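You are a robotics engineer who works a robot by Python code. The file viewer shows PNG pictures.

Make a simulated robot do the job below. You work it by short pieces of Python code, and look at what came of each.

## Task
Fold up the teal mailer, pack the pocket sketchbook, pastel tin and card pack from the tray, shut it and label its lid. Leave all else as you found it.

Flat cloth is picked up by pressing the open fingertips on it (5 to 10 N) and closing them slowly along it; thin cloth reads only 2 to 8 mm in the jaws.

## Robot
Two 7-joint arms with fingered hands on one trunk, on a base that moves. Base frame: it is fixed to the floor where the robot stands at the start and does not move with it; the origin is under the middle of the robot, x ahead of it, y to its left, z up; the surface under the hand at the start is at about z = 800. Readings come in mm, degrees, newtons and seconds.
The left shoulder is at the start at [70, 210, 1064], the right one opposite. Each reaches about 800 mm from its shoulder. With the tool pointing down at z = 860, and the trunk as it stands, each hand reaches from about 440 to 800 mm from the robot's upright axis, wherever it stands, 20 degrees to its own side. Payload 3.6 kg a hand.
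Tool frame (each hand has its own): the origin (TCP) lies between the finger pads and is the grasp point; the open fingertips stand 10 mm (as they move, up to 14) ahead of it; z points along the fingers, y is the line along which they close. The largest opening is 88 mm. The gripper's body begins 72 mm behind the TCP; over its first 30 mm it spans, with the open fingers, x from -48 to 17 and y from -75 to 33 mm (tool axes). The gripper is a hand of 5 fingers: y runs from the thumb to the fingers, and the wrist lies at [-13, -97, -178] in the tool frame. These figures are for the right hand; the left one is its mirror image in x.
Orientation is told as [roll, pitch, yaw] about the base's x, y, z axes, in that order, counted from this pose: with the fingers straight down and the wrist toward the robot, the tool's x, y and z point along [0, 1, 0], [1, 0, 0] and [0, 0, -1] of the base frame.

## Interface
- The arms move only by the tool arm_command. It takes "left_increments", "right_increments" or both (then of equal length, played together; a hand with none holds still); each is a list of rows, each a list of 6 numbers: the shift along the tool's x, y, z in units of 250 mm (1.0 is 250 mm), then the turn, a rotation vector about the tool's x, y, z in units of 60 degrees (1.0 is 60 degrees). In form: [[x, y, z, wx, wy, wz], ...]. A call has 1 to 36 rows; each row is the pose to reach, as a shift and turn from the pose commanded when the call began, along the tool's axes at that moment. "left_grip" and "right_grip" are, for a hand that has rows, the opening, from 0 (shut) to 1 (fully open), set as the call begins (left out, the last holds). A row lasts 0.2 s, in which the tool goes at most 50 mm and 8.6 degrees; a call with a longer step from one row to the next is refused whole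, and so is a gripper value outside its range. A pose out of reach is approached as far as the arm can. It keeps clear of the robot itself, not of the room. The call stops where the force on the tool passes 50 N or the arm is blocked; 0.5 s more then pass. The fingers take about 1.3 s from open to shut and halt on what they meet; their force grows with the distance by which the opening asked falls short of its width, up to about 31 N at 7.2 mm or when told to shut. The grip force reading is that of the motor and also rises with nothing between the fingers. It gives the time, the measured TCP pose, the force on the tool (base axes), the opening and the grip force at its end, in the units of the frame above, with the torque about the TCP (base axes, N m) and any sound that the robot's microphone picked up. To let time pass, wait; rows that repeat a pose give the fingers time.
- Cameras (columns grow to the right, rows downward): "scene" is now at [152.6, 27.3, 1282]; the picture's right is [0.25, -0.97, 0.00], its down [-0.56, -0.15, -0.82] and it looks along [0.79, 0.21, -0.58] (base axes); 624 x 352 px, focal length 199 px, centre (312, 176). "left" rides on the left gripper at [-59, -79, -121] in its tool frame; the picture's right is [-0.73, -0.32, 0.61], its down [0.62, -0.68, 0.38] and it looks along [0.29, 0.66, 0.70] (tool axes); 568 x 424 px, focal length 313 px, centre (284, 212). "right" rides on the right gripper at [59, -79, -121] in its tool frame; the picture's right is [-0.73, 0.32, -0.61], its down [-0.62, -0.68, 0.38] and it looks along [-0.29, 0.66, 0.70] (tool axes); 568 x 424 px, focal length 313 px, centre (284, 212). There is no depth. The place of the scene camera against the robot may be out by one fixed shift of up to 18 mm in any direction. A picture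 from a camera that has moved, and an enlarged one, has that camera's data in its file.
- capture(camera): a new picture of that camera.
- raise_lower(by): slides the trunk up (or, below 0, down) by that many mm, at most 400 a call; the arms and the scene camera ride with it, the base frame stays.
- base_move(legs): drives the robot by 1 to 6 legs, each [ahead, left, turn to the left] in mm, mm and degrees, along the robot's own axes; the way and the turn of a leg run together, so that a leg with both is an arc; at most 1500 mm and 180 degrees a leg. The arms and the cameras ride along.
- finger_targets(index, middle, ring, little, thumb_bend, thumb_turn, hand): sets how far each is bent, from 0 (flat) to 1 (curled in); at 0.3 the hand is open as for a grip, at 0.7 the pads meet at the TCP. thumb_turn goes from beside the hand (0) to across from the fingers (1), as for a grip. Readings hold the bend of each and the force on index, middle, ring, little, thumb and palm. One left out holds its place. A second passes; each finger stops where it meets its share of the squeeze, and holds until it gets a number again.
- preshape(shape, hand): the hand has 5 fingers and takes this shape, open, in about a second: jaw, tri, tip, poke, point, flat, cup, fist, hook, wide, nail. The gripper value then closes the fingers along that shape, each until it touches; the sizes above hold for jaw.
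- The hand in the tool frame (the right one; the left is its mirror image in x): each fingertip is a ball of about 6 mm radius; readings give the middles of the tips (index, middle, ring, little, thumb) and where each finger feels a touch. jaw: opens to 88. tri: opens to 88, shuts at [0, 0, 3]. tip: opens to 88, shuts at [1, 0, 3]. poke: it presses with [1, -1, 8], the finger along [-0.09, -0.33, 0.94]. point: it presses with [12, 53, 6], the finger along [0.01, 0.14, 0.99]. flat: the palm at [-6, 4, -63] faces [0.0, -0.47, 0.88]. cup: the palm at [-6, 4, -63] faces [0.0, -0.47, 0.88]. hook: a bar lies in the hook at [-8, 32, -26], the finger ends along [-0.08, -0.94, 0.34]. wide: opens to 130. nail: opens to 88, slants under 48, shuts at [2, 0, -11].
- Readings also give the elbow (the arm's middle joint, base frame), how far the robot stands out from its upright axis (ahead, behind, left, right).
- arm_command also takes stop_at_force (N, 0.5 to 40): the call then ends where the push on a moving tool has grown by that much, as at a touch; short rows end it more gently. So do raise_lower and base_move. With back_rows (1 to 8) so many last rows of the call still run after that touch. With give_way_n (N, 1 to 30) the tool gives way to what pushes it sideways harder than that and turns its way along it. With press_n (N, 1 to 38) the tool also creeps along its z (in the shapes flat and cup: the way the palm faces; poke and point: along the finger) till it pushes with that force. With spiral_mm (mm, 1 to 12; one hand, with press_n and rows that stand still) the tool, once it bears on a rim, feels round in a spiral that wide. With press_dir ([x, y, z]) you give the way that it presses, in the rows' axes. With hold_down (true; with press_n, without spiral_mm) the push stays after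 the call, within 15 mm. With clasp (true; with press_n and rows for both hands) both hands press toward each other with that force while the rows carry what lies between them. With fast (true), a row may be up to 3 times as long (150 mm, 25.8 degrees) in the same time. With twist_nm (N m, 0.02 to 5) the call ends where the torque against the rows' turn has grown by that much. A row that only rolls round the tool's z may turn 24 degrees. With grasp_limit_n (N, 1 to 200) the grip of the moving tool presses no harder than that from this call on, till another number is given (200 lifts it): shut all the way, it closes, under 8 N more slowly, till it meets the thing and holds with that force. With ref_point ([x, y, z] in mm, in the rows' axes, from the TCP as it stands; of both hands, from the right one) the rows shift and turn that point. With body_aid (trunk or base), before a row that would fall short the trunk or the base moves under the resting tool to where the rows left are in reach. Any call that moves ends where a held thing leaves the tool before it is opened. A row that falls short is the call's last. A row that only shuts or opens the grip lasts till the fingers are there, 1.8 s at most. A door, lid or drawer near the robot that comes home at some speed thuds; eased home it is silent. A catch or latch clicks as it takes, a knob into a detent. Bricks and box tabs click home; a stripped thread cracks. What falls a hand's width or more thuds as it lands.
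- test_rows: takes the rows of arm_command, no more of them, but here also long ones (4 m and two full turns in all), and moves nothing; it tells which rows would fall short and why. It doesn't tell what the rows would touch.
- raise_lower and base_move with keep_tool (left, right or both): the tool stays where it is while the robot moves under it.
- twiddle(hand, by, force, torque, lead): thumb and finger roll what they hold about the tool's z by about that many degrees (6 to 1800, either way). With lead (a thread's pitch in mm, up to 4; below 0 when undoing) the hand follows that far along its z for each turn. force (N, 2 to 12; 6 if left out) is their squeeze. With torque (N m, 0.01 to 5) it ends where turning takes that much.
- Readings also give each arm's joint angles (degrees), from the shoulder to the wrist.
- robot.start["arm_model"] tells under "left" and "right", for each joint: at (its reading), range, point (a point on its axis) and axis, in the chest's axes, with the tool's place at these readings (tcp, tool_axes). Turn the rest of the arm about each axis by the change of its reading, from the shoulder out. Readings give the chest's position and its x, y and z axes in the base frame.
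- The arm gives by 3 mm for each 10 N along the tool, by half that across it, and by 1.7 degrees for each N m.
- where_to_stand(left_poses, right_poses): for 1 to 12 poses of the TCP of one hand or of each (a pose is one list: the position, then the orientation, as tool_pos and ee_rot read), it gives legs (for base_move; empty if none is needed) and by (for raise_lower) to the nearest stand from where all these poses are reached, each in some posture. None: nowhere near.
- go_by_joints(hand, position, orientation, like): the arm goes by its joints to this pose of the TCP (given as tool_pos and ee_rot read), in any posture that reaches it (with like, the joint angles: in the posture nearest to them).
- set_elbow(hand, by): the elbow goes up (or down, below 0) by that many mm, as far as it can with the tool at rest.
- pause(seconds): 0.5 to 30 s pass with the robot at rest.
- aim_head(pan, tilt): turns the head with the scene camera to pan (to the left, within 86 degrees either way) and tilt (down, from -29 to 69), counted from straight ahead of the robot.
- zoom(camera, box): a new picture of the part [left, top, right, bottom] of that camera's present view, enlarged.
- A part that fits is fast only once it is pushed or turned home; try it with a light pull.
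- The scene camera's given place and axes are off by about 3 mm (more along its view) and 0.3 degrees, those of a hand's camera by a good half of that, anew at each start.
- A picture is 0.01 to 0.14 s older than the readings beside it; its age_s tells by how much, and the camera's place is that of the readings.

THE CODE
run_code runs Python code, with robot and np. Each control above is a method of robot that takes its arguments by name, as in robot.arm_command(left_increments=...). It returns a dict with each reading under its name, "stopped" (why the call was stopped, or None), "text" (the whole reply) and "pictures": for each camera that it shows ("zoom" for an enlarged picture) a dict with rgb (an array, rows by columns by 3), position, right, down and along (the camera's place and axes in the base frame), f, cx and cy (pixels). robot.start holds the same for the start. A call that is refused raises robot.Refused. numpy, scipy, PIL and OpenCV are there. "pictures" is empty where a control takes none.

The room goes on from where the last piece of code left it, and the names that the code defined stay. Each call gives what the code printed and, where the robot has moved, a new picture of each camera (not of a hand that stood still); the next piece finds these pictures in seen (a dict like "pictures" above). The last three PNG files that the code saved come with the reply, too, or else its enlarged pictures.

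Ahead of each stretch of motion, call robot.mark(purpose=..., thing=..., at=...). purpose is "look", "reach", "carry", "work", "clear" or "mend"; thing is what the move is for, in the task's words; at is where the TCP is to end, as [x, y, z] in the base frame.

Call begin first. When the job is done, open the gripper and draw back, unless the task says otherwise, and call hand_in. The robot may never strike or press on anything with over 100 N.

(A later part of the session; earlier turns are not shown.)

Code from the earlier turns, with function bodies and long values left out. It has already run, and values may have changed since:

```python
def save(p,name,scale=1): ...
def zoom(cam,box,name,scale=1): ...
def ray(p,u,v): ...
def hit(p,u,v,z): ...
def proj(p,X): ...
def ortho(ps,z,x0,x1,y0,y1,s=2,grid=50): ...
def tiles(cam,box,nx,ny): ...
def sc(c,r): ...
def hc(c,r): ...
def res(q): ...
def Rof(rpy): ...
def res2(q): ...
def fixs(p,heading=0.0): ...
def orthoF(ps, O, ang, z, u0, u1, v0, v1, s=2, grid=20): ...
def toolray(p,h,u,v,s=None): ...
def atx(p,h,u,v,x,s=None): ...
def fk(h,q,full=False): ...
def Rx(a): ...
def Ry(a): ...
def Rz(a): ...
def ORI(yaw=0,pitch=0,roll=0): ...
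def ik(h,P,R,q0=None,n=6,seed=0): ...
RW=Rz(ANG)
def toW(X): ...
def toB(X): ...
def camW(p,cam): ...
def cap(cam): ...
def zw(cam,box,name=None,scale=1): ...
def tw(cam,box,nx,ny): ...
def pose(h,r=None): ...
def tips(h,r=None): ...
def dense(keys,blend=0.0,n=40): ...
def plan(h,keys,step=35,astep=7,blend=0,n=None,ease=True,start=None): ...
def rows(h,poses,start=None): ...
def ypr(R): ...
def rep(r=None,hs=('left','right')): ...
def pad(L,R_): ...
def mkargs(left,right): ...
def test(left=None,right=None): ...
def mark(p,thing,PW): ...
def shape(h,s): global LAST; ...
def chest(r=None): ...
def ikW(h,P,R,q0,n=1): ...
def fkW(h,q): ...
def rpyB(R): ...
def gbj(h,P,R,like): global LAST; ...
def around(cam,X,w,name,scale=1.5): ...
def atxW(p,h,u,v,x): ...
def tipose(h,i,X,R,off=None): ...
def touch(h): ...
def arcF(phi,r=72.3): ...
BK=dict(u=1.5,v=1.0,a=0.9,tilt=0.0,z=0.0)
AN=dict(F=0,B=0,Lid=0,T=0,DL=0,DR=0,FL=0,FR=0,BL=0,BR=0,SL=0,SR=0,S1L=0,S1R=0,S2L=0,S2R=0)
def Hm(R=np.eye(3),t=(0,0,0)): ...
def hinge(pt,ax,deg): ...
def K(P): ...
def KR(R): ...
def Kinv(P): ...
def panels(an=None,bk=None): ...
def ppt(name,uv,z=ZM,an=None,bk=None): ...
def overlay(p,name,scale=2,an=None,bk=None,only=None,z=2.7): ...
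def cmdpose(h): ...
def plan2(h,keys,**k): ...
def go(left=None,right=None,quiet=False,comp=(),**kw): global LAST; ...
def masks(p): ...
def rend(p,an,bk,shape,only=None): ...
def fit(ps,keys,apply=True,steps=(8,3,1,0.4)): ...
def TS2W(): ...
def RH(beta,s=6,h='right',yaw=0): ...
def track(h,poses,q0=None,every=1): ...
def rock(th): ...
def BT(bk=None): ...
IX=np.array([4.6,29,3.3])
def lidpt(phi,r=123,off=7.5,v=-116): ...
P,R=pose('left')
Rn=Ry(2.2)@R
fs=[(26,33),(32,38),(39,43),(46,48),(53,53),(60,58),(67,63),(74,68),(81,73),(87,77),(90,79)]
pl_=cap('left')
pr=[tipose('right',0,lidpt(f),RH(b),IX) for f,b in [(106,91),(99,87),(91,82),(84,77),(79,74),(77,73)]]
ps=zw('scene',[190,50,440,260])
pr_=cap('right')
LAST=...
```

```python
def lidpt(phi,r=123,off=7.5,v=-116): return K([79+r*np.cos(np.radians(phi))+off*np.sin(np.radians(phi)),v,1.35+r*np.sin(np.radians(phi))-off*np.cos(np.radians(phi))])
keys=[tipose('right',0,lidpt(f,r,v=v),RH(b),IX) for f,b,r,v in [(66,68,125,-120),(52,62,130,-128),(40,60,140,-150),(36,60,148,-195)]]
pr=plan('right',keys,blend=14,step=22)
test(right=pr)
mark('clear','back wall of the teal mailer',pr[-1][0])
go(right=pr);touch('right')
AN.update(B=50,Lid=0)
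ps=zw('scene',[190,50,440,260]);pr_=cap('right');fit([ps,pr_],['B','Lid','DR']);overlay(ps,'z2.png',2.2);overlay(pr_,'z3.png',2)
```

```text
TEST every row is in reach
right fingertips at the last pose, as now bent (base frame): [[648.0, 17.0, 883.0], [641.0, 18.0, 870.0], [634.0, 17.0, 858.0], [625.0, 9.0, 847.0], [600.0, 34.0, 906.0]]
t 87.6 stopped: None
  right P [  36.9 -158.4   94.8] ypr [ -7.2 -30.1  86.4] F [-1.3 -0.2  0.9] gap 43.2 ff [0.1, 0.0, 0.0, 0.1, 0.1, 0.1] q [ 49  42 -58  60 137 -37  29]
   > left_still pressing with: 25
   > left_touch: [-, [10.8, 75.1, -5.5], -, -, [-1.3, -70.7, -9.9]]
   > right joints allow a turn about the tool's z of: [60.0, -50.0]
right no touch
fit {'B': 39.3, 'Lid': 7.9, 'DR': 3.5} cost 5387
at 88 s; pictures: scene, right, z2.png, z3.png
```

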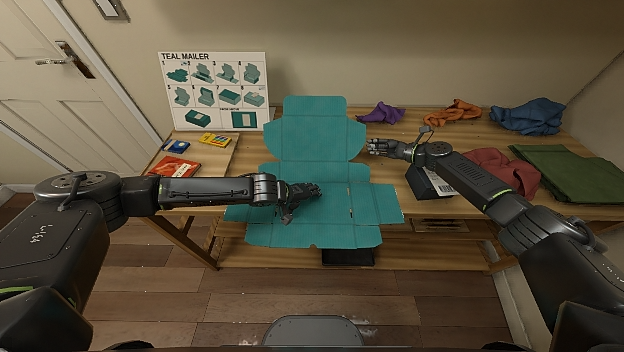

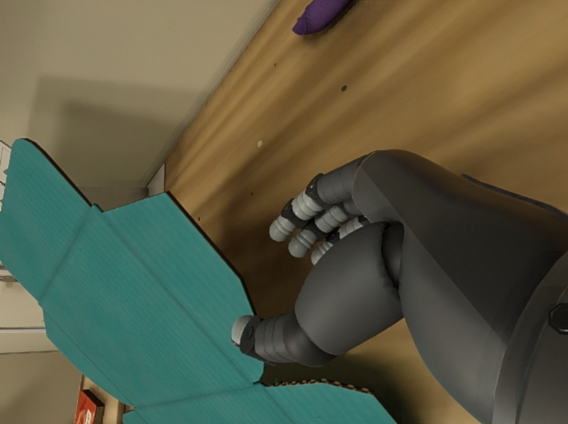

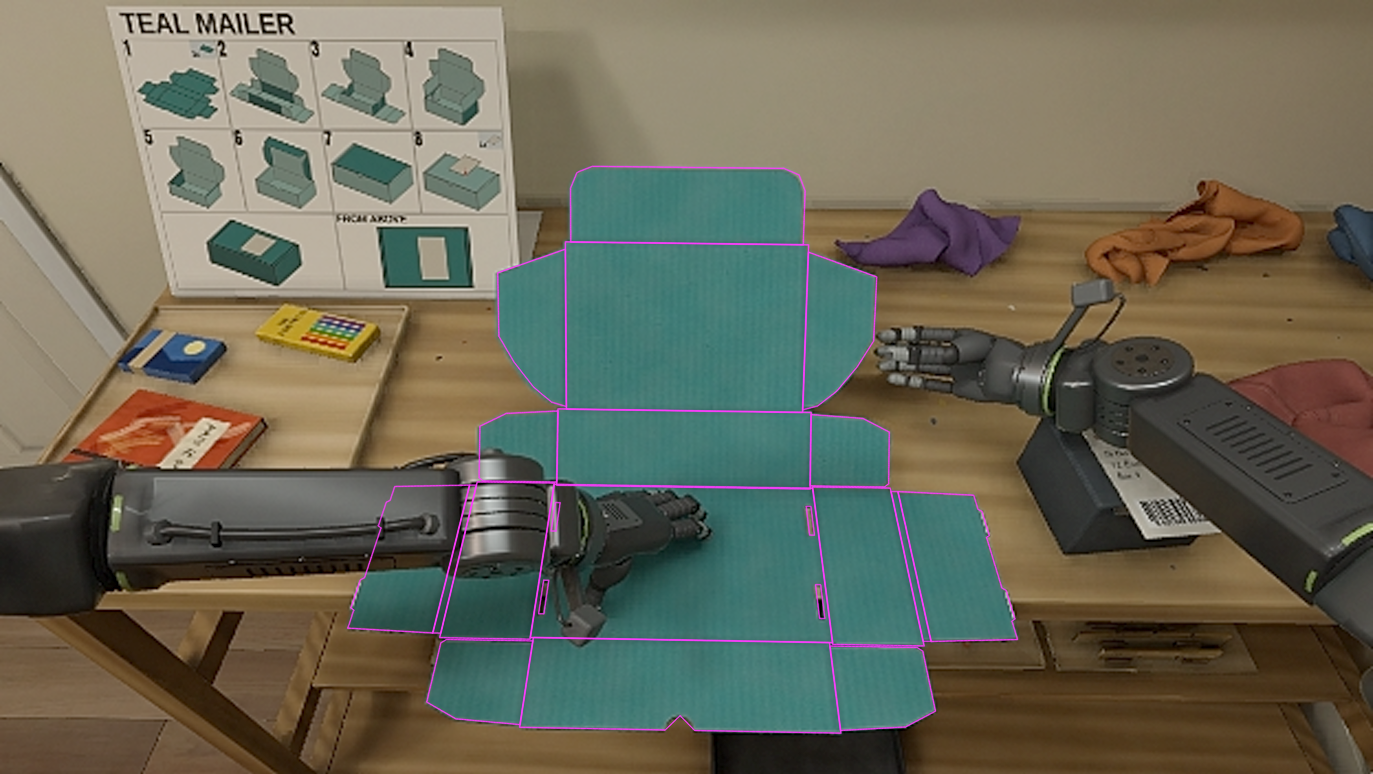

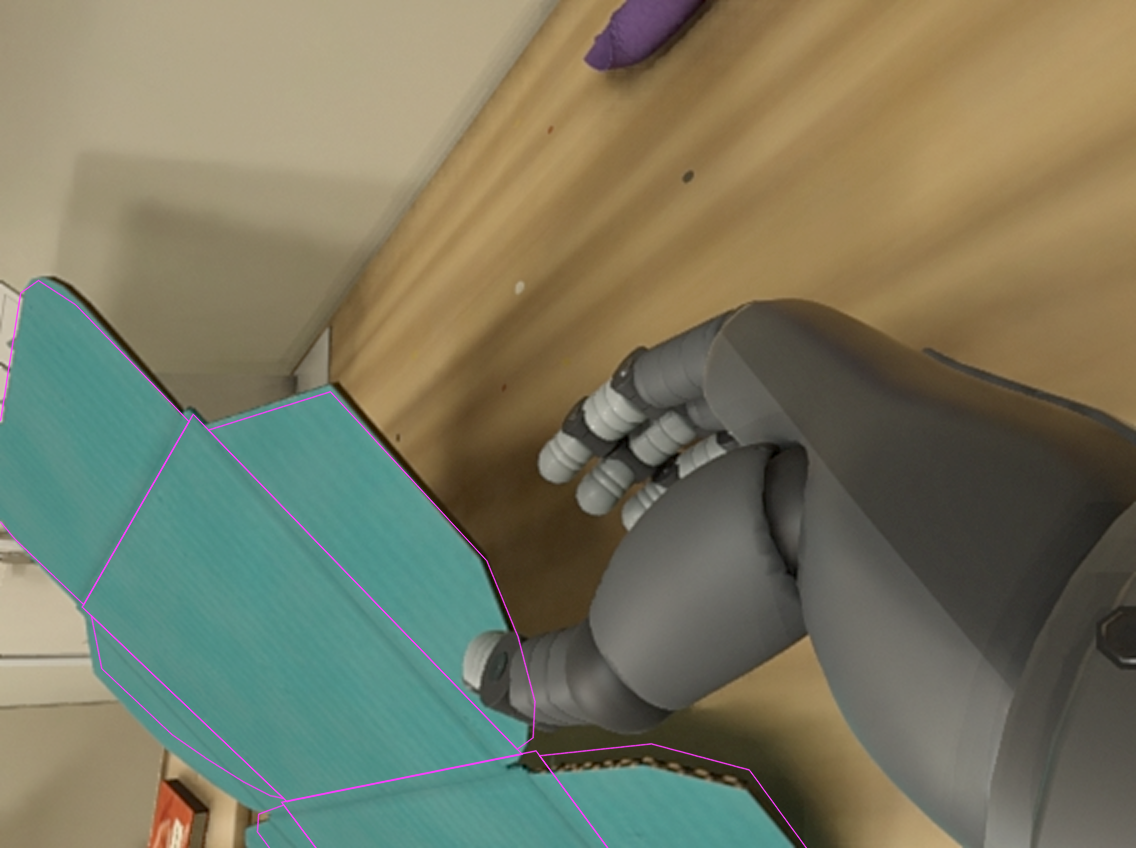

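```python
AN.update(B=44,Lid=0,DR=0);fit([ps,pr_],['B'])
def fing(h,**k):
    global LAST
    LAST=robot.finger_targets(hand=h,**k);print(LAST[h+'_fingertips'],LAST[h+'_bend']);return LAST
RLs=KR(ORI(-45,0.5))
pl=plan('left',[(pose('left')[0]+[0,5,32],pose('left')[1]),(K([10,225,42]),RLs),(K([14,238,19]),RLs)],blend=24,step=35)
test(left=pl)
mark('reach','left flap of the teal mailer',K([14,238,12]))
go(left=pl,left_grip=0.46,comp=['left'])
print(Kinv(tips('left')).round(1))
go(left=[(K([14,238,13]),RLs)]*4,press_n=30,hold_down=True);touch('left')
mark('reach','lid of the teal mailer',lidpt(42,150))
fing('right',thumb_bend=0.3,thumb_turn=0.1)
print(LAST['text'][:0],LAST.get('left_still pressing with'))
```

```text
fit {'B': 45.2} cost 3748
TEST every row is in reach
left fingertips at the last pose, as now bent (base frame): [[608.0, 419.0, 819.0], [620.0, 426.0, 819.0], [632.0, 433.0, 821.0], [642.0, 446.0, 839.0], [541.0, 545.0, 823.0]]
t 89.8 stopped: None
  left P [-124.5  275.8   16.6] ypr [-45.4  -0.9  -0.8] F [-0.5  0.6 -0.3] gap 57.0 ff [0.0, 0.0, 0.0, 0.0, 0.2, 0.0] q [  78   63 -106  102   84  -29   -8]
   > left joints allow a turn about the tool's z of: [0.0, 0.0]
[[ 33.  210.6  12.9]
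 [ 43.5 219.4  12.5]
 [ 54.  229.2  16. ]
 [ 62.4 239.4  25.5]
 [-12.3 264.6  13.7]]
t 91.2 stopped: None
  left P [-119.8  271.3   12.5] ypr [-45.4   0.6   0.4] F [-3.4  1.6 31.8] gap 59.6 ff [8.0, 5.8, 0.1, 0.0, 18.3, 0.0] q [  76   62 -106  101   82  -27   -7]
   > left_mean force: [-0.92, 2.28, 26.05]
   > left_still pressing with: 30
   > left_touch: [[-7.4, 36.5, 9.1], [7.0, 35.1, 10.4], -, -, [-2.8, -42.8, 9.2]]
   > right_mean force: [-0.04, -0.08, -0.21]
   > left joints allow a turn about the tool's z of: [0.0, 0.0]
  touch left 0 [-99.3 240.1   3.7] rel tip [ 1.1 -4.3 -6.3]
  touch left 1 [-90.  251.2   2.5] rel tip [-1.  -1.6 -7.1]
  touch left 4 [-151.7  299.7    2.8] rel tip [-5.1 -0.6 -7.6]
[[4.6, 27.6, 2.6], [-9.0, 29.3, 2.4], [-23.2, 29.1, 0.0], [-35.3, 30.5, -11.1], [88.2, -30.8, -54.9]] [0.5, 0.5, 0.5, 0.49, 0.29, 0.12]
 30
at 93 s; pictures: scene, right, left
```

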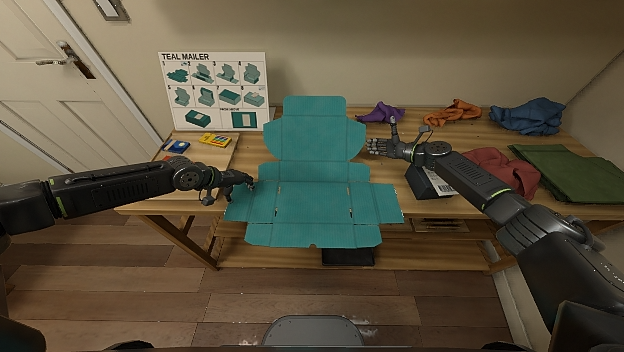

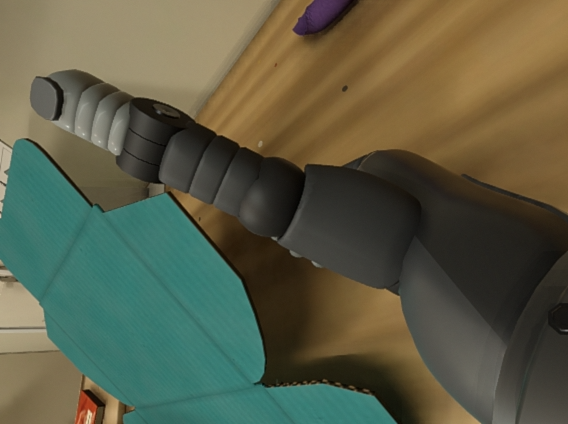

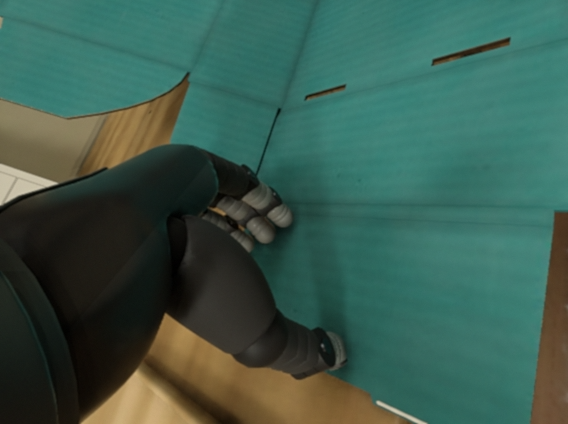

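```python
FT=np.array(LAST['right_fingertips'])[:4]
def lidpose(phi,R,r=140,v=-131,gap=0):
    c,s=np.cos(np.radians(phi)),np.sin(np.radians(phi))
    e=KR(np.array([c,0,s]));n=KR(np.array([s,0,-c]));w=KR(np.array([0,1.,0]));O=K([79,0,1.35])
    pts=np.vstack([FT,FT+[0,-1,-25]])@R.T
    P=O+e*(r-pts[2]@e)+n*(7.0+gap-(pts@n).min())+w*(v-pts[0]@w)
    return P,R
keys=[lidpose(45,RH(62),gap=8,v=-185),lidpose(45,RH(63),gap=6)]
pr=plan('right',keys,blend=12,step=22)
pr+=[lidpose(f,RH(min(68,63+(f-45)/8))) for f in (47,54,63,73,83,93,103,113,122,130,137,142,144)]
test(right=pr);track('right',pr,every=4)
print([(P+R@[-13,-97,-178]).round(0) for P,R in pr[::3]])
mark('work','fold up the back wall',pr[-1][0])
go(right=pr);touch('right');rep(hs=['left'])
AN.update(B=144,Lid=0)
ps=zw('scene',[190,110,440,320]);pr_=cap('right');pl_=cap('left');fit([ps,pr_,pl_],['u','v','a','B']);overlay(ps,'z1.png',2.2);overlay(pr_,'z2.png',2);overlay(pl_,'z3.png',2)
```

```text
TEST every row is in reach
right fingertips at the last pose, as now bent (base frame): [[454.0, 132.0, 923.0], [449.0, 134.0, 910.0], [444.0, 132.0, 896.0], [437.0, 122.0, 885.0], [414.0, 90.0, 1024.0]]
0 [  41. -154.  104.] [ -7.  -29.1  86.6] [ 41  34 -35  59 112 -46  37] 0.0 [-356. -335.  186.]
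4 [ 42. -96. 116.] [ -6.7 -26.8  87. ] [ 38  27 -28  65  96 -44  46] 0.0 [-356. -303.  164.]
8 [-25. -95. 165.] [ -6.5 -23.4  87.4] [ 28  39 -27  93  90 -37  63] 0.0 [-409. -359.  161.]
12 [-116.  -95.  169.] [ -6.5 -21.9  87.6] [ 11  50 -23 115  82 -29  74] 0.0 [-481. -405.  169.]
16 [-176.  -94.  135.] [ -6.5 -21.9  87.6] [  8  65 -38 122  80  -7  80] 0.0 [-504. -449.  225.]
17 [-180.  -94.  132.] [ -6.5 -21.9  87.6] [ 10  66 -41 122  78  -5  82] 0.0 [-503. -452.  230.]
[array([ -66., -321.,  149.]), array([ -66., -271.,  157.]), array([ -89., -262.,  177.]), array([-159., -262.,  203.]), array([-228., -261.,  201.]), array([-279., -261.,  174.])]
t 97.5 stopped: None
  right P [-181.6  -97.   129.1] ypr [ -6.2 -21.3  87.4] F [ 2.2 -0.6  1.5] gap 102.1 ff [0.0, 0.0, 0.1, 2.6, 0.0, 0.0] q [ 17  70 -51 122 118   0  44]
   > left_still pressing with: 30
   > left_touch: [-, [6.0, 37.2, 9.8], -, -, [-2.4, -41.1, 8.7]]
   > right_touch: [-, -, -, [-38.5, 31.6, -10.1], -]
   > right joints allow a turn about the tool's z of: [0.0, 0.0]
  touch right 3 [-167.3 -110.5   82.2] rel tip [-2.1 -0.2 -3.3]
t 97.5 stopped: None
  left P [-119.6  273.5   12.3] ypr [-45.8   0.5   0.7] F [-4.9  5.8 32.3] gap 59.9 ff [0.1, 13.9, 0.1, 0.0, 17.8, 0.1] q [  77   62 -106  101   82  -27   -8]
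   > left_still pressing with: 30
   > left_touch: [-, [6.0, 37.2, 9.8], -, -, [-2.4, -41.1, 8.7]]
   > right_touch: [-, -, -, [-38.5, 31.6, -10.1], -]
   > right joints allow a turn about the tool's z of: [0.0, 0.0]
fit {'u': -140.7, 'v': 37.5, 'a': -0.8, 'B': 140.5} cost 11543
at 97 s; pictures: scene, right, z1.png, z2.png, z3.png
```

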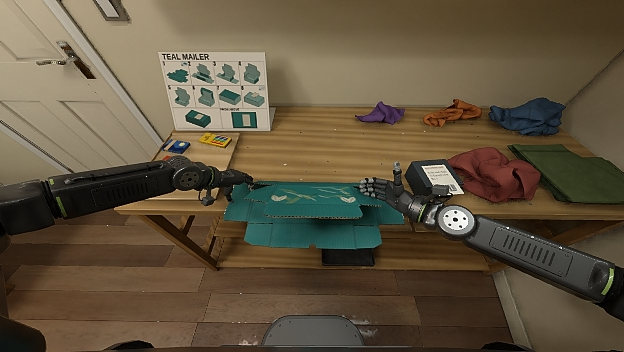

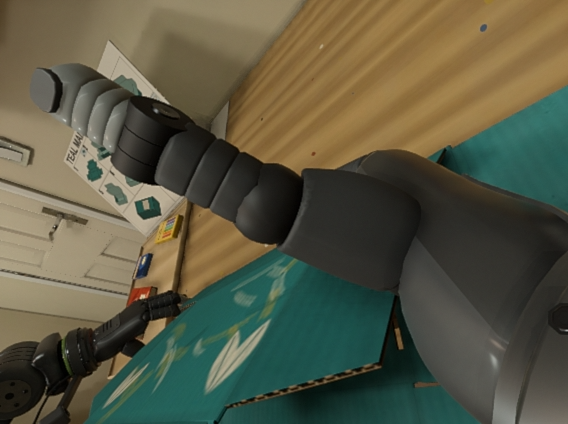

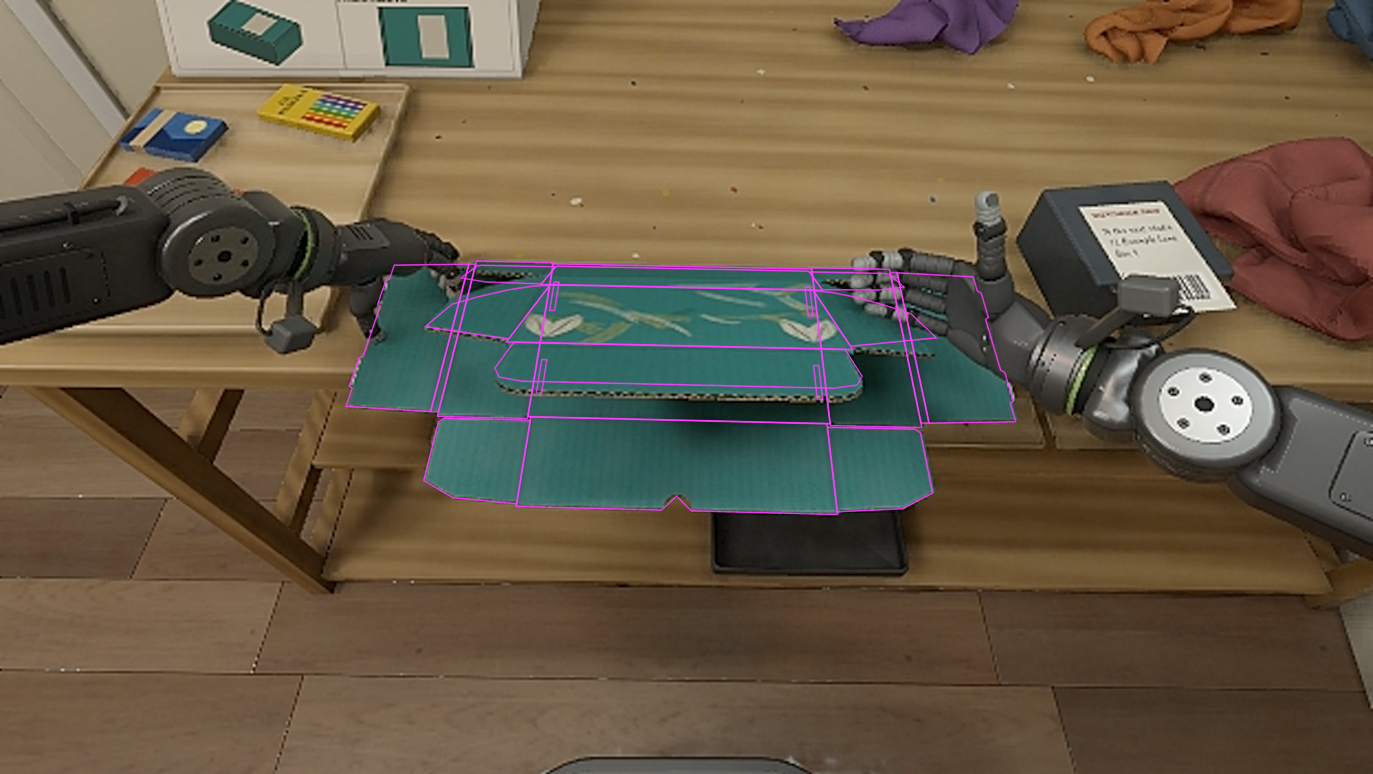

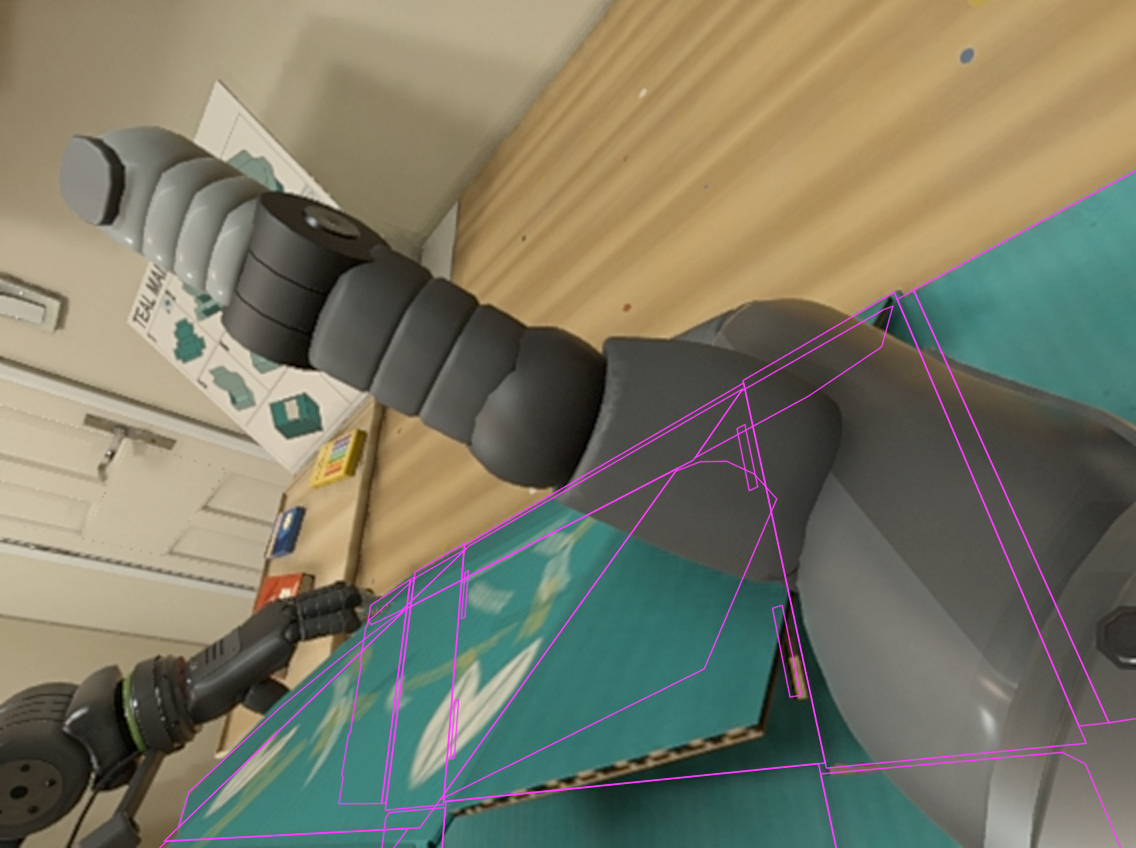

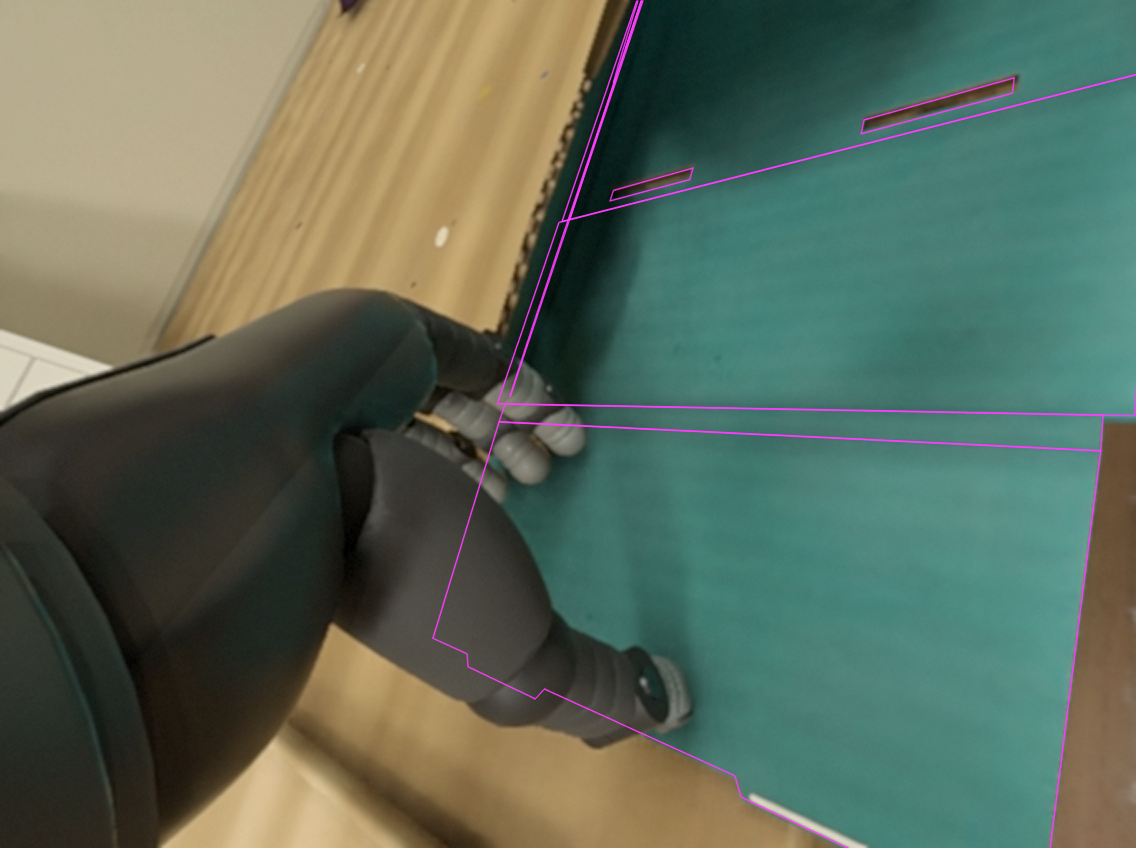

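```python
BK.update(u=-139.5,v=37,a=-0.7)
pr=[lidpose(f,RH(68)) for f in (141,134,125,115,105,95,86,80,76,75)]
mark('work','let the back wall rise',pr[-1][0])
go(right=pr+pr[-1:]);touch('right');rep(hs=['left'])
AN.update(B=78,Lid=0)
ps=zw('scene',[190,50,440,260]);pr_=cap('right');pl_=cap('left');fit([ps,pr_,pl_],['u','v','a','B']);overlay(ps,'z1.png',2.2);overlay(pr_,'z2.png',2)
```

```text
t 99.9 stopped: None
  right P [-30.5 -95.4 164.4] ypr [ -6.4 -22.4  87.9] F [ 0.1 -0.1 -1.2] gap 102.1 ff [0.1, 0.0, 0.0, 0.2, 0.0, 0.0] q [ 53  56 -70  95 134 -12  39]
   > left_still pressing with: 30
   > left_touch: [-, [7.5, 36.0, 10.4], -, -, [-2.7, -41.9, 9.1]]
   > right joints allow a turn about the tool's z of: [100.0, -90.0]
right no touch
t 99.9 stopped: None
  left P [-120.5  272.    12. ] ypr [-45.9   0.6   0.6] F [-2.8  5.6 31.4] gap 59.9 ff [0.0, 13.6, 0.1, 0.0, 17.5, 0.0] q [  77   62 -106  101   82  -27   -8]
   > left_still pressing with: 30
   > left_touch: [-, [7.5, 36.0, 10.4], -, -, [-2.7, -41.9, 9.1]]
   > right joints allow a turn about the tool's z of: [100.0, -90.0]
fit {'u': -139.9, 'v': 37.3, 'a': -0.7, 'B': 74.0} cost 11359
at 100 s; pictures: scene, right, z1.png, z2.png
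```

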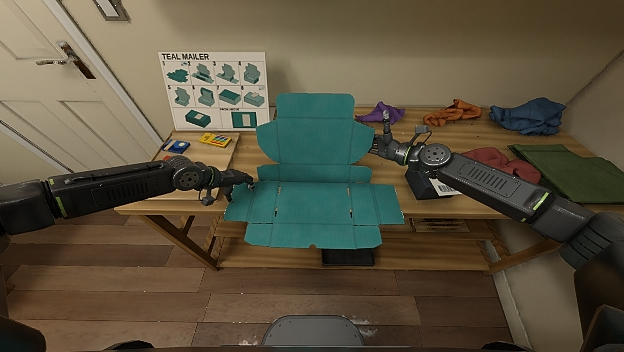

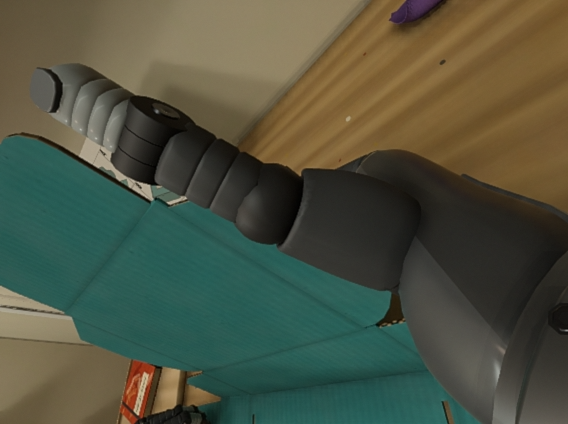

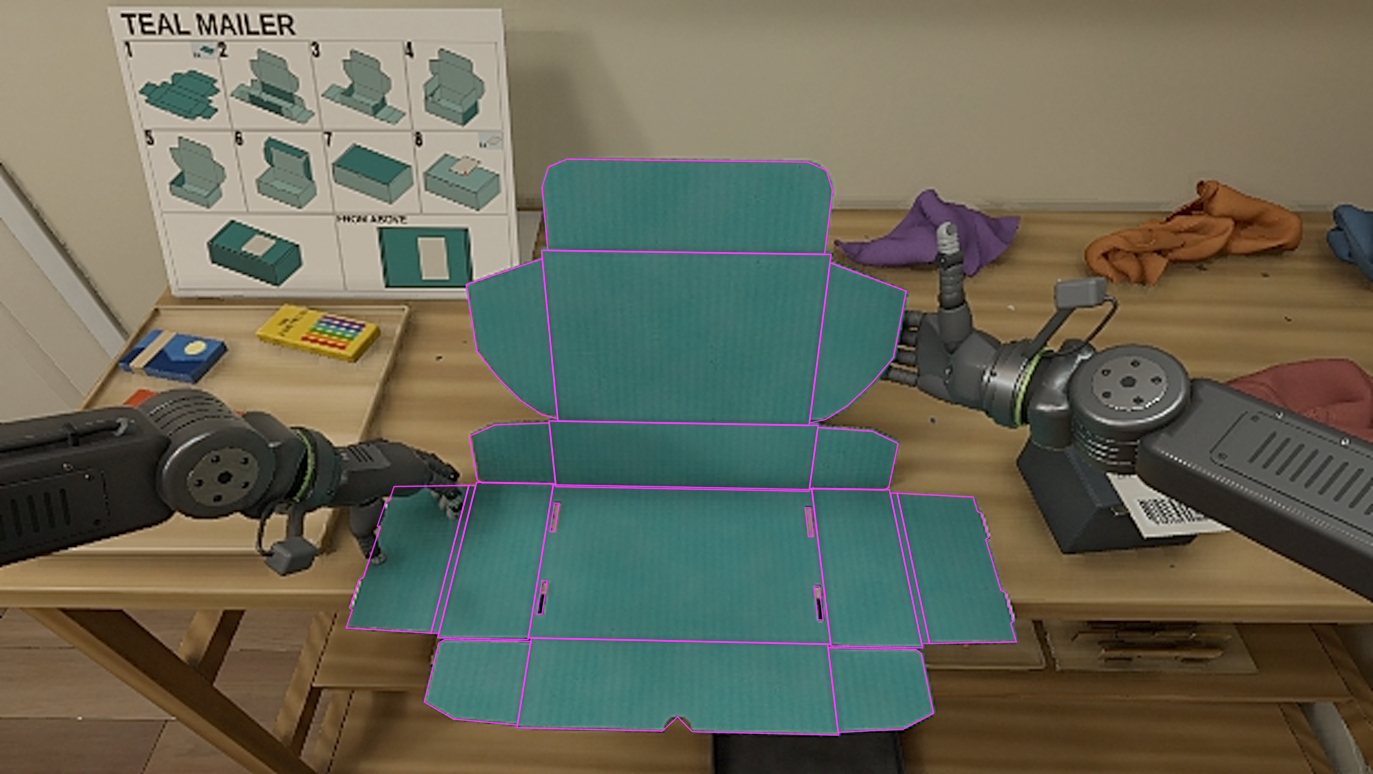

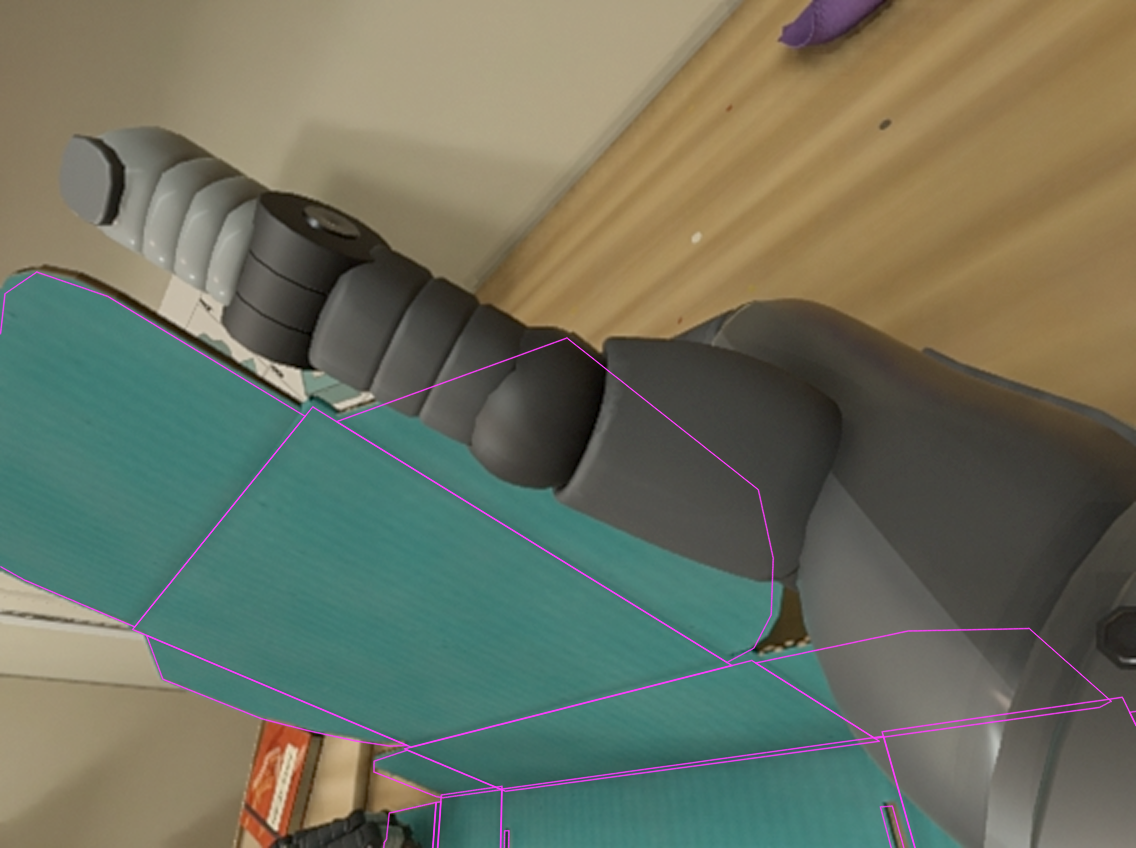

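```python
BK.update(u=-139.8,v=37.2,a=-0.7)
pr=[lidpose(f,RH(68),r=r,v=v) for f,r,v in ((80,140,-131),(91,140,-131),(103,138,-131),(115,135,-131),(126,130,-129),(135,124,-121),(142,118,-114),(147,115,-112),(150,114,-112),(150,114,-112))]
test(right=pr)
mark('work','crease the back wall',pr[-1][0])
go(right=pr);touch('right')
AN.update(B=148,Lid=0)
ps=zw('scene',[190,110,440,320]);pr_=cap('right');pl_=cap('left');fit([ps,pr_,pl_],['B','Lid','DR']);overlay(ps,'z1.png',2.2);overlay(pr_,'z2.png',2);overlay(pl_,'z3.png',2)
LAST=robot.pause(seconds=2);rep();touch('right')
```

```text
TEST every row is in reach
right fingertips at the last pose, as now bent (base frame): [[469.0, 151.0, 901.0], [464.0, 152.0, 888.0], [459.0, 150.0, 875.0], [451.0, 142.0, 863.0], [429.0, 108.0, 1002.0]]
t 102.2 stopped: None
  right P [-169.5  -76.   108.8] ypr [ -6.8 -21.1  87.1] F [ 2.1 -2.8  5.3] gap 102.1 ff [0.0, 0.0, 0.1, 8.3, 0.0, 0.1] q [ 28  66 -65 119 119   5  42]
   > left_still pressing with: 30
   > left_touch: [-, [6.5, 36.1, 10.1], -, -, [-1.9, -40.6, 9.2]]
   > right_touch: [-, -, -, [-34.2, 33.0, -9.1], -]
   > right joints allow a turn about the tool's z of: [140.0, 0.0]
  touch right 3 [-152.2  -88.9   65.5] rel tip [ 1.3  2.1 -2.1]
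fit {'B': 146.9, 'Lid': 2.8, 'DR': 28.9} cost 15346
t 105.4 stopped: None
  left P [-120.5  272.    11.8] ypr [-45.8   0.5   0.8] F [-1.4  6.1 29. ] gap 58.5 ff [0.0, 13.1, 0.1, 0.1, 16.1, 0.0] q [  77   62 -106  101   82  -27   -8]
  right P [-171.4  -77.   107.9] ypr [ -6.8 -21.5  87.2] F [ 1.1 -1.9  4.1] gap 102.1 ff [0.0, 0.0, 0.0, 4.6, 0.0, 0.0] q [ 28  66 -65 119 119   5  42]
   > left_mean force: [-0.44, 5.32, 29.18]
   > left_still pressing with: 30
   > left_touch: [-, [6.8, 35.5, 9.9], -, -, [-2.9, -41.0, 9.4]]
   > right_mean force: [0.17, -2.68, 4.42]
   > right_touch: [-, -, -, [-36.8, 29.7, -9.9], -]
  touch right 3 [-158.5  -90.3   63.3] rel tip [-2.4  1.1 -3.4]
at 105 s; pictures: scene, right, z1.png, z2.png, z3.png
```

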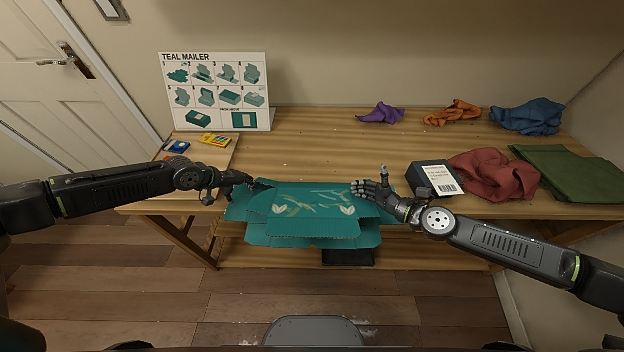

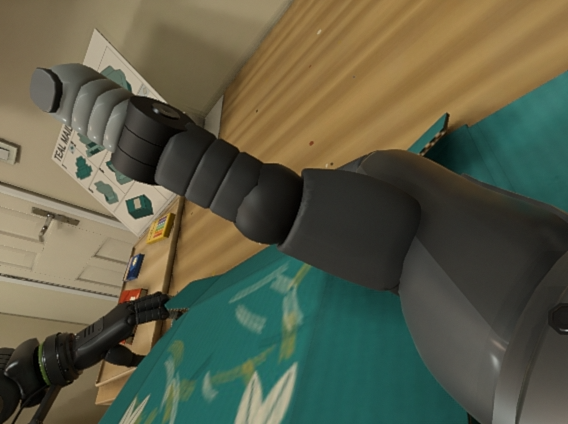

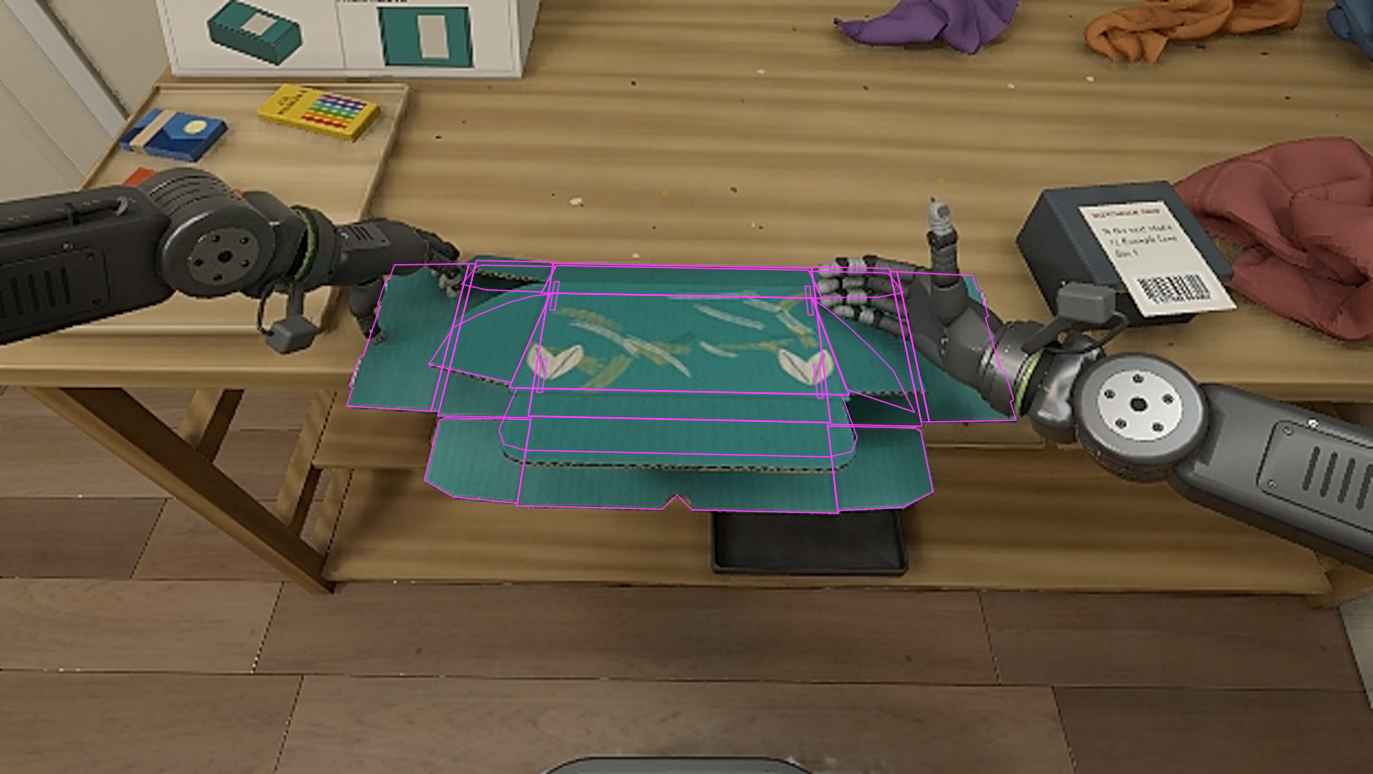

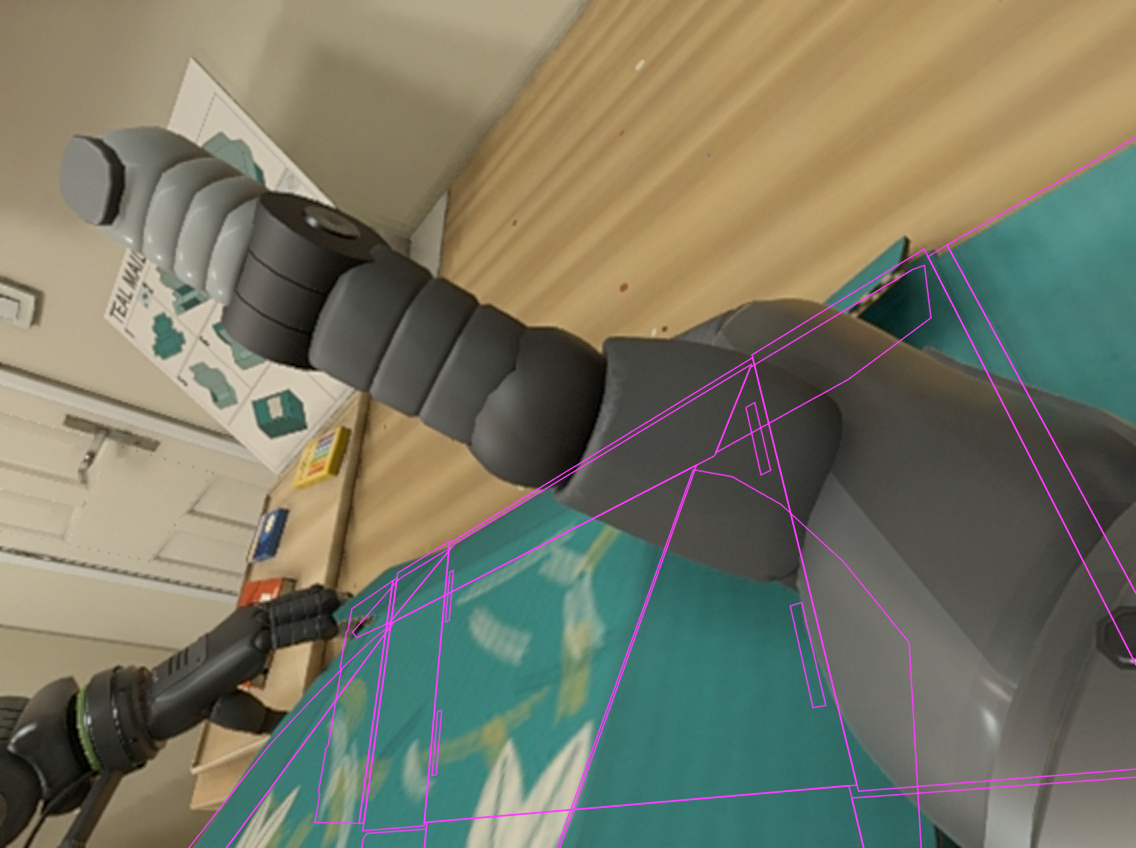

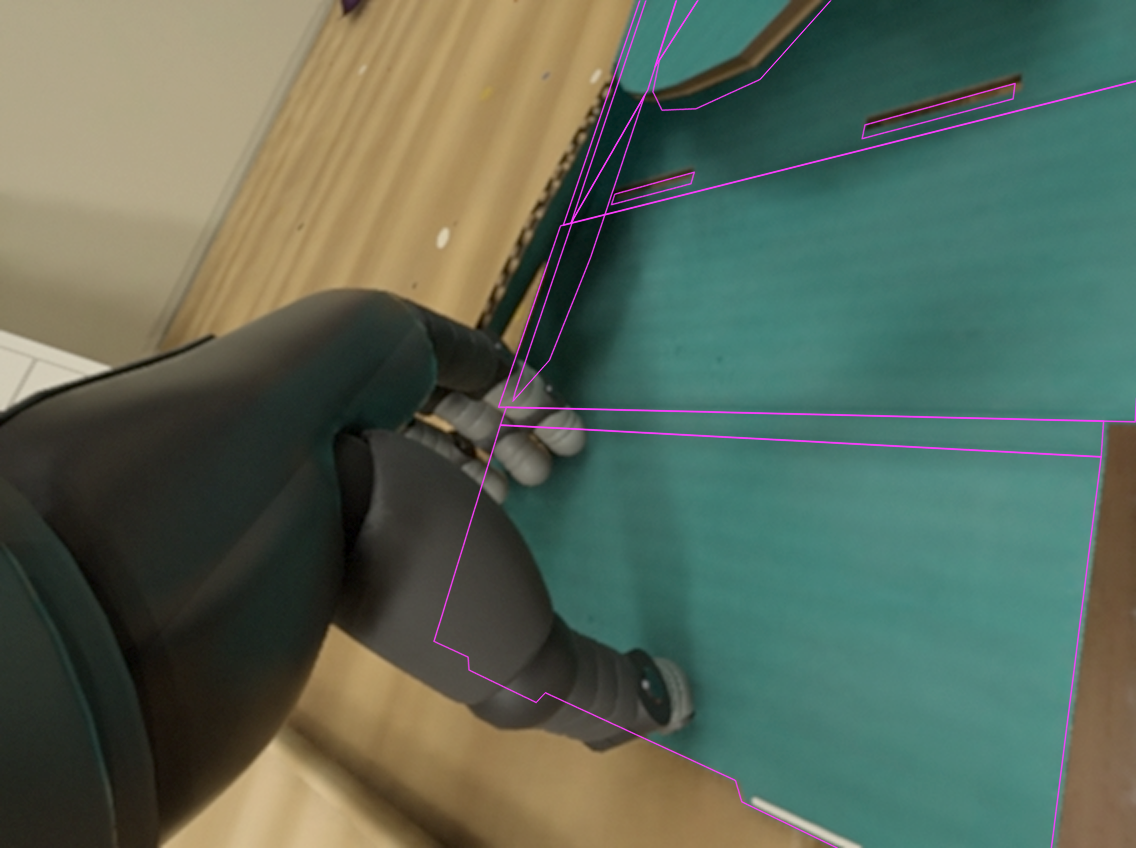

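```python
pr=[lidpose(f,RH(68),r=r,v=v) for f,r,v in ((147,116,-114),(140,121,-122),(131,128,-131),(120,134,-133),(108,140,-133),(96,142,-135),(85,144,-138),(76,146,-145),(70,148,-160),(66,150,-180),(64,152,-200),(64,152,-210))]
mark('clear','back wall of the teal mailer',pr[-1][0])
go(right=pr);touch('right')
AN.update(B=72,Lid=0,DR=0)
ps=zw('scene',[190,50,440,260]);pr_=cap('right');pl_=cap('left');fit([ps,pr_,pl_],['u','v','a','B']);fit([ps,pr_,pl_],['BL','BR','DR'],apply=False);overlay(ps,'z1.png',2.2);overlay(pr_,'z2.png',2);overlay(pl_,'z3.png',2)
```

```text
t 108.2 stopped: None
  right P [  -4.  -172.9  162.7] ypr [ -6.3 -22.   87.7] F [ 0.4  0.  -0.2] gap 102.1 ff [0.0, 0.0, 0.0, 0.1, 0.1, 0.0] q [ 46  55 -56  81 140 -29  28]
   > left_still pressing with: 30
   > left_touch: [-, [7.2, 35.8, 9.9], -, -, [-2.4, -42.6, 9.9]]
   > right joints allow a turn about the tool's z of: [80.0, -80.0]
right no touch
fit {'u': -138.2, 'v': 37.0, 'a': -0.2, 'B': 77.4} cost 13111
fit {'BL': -2.0, 'BR': -0.2, 'DR': 1.2} cost 12820
at 108 s; pictures: scene, right, z1.png, z2.png, z3.png
```

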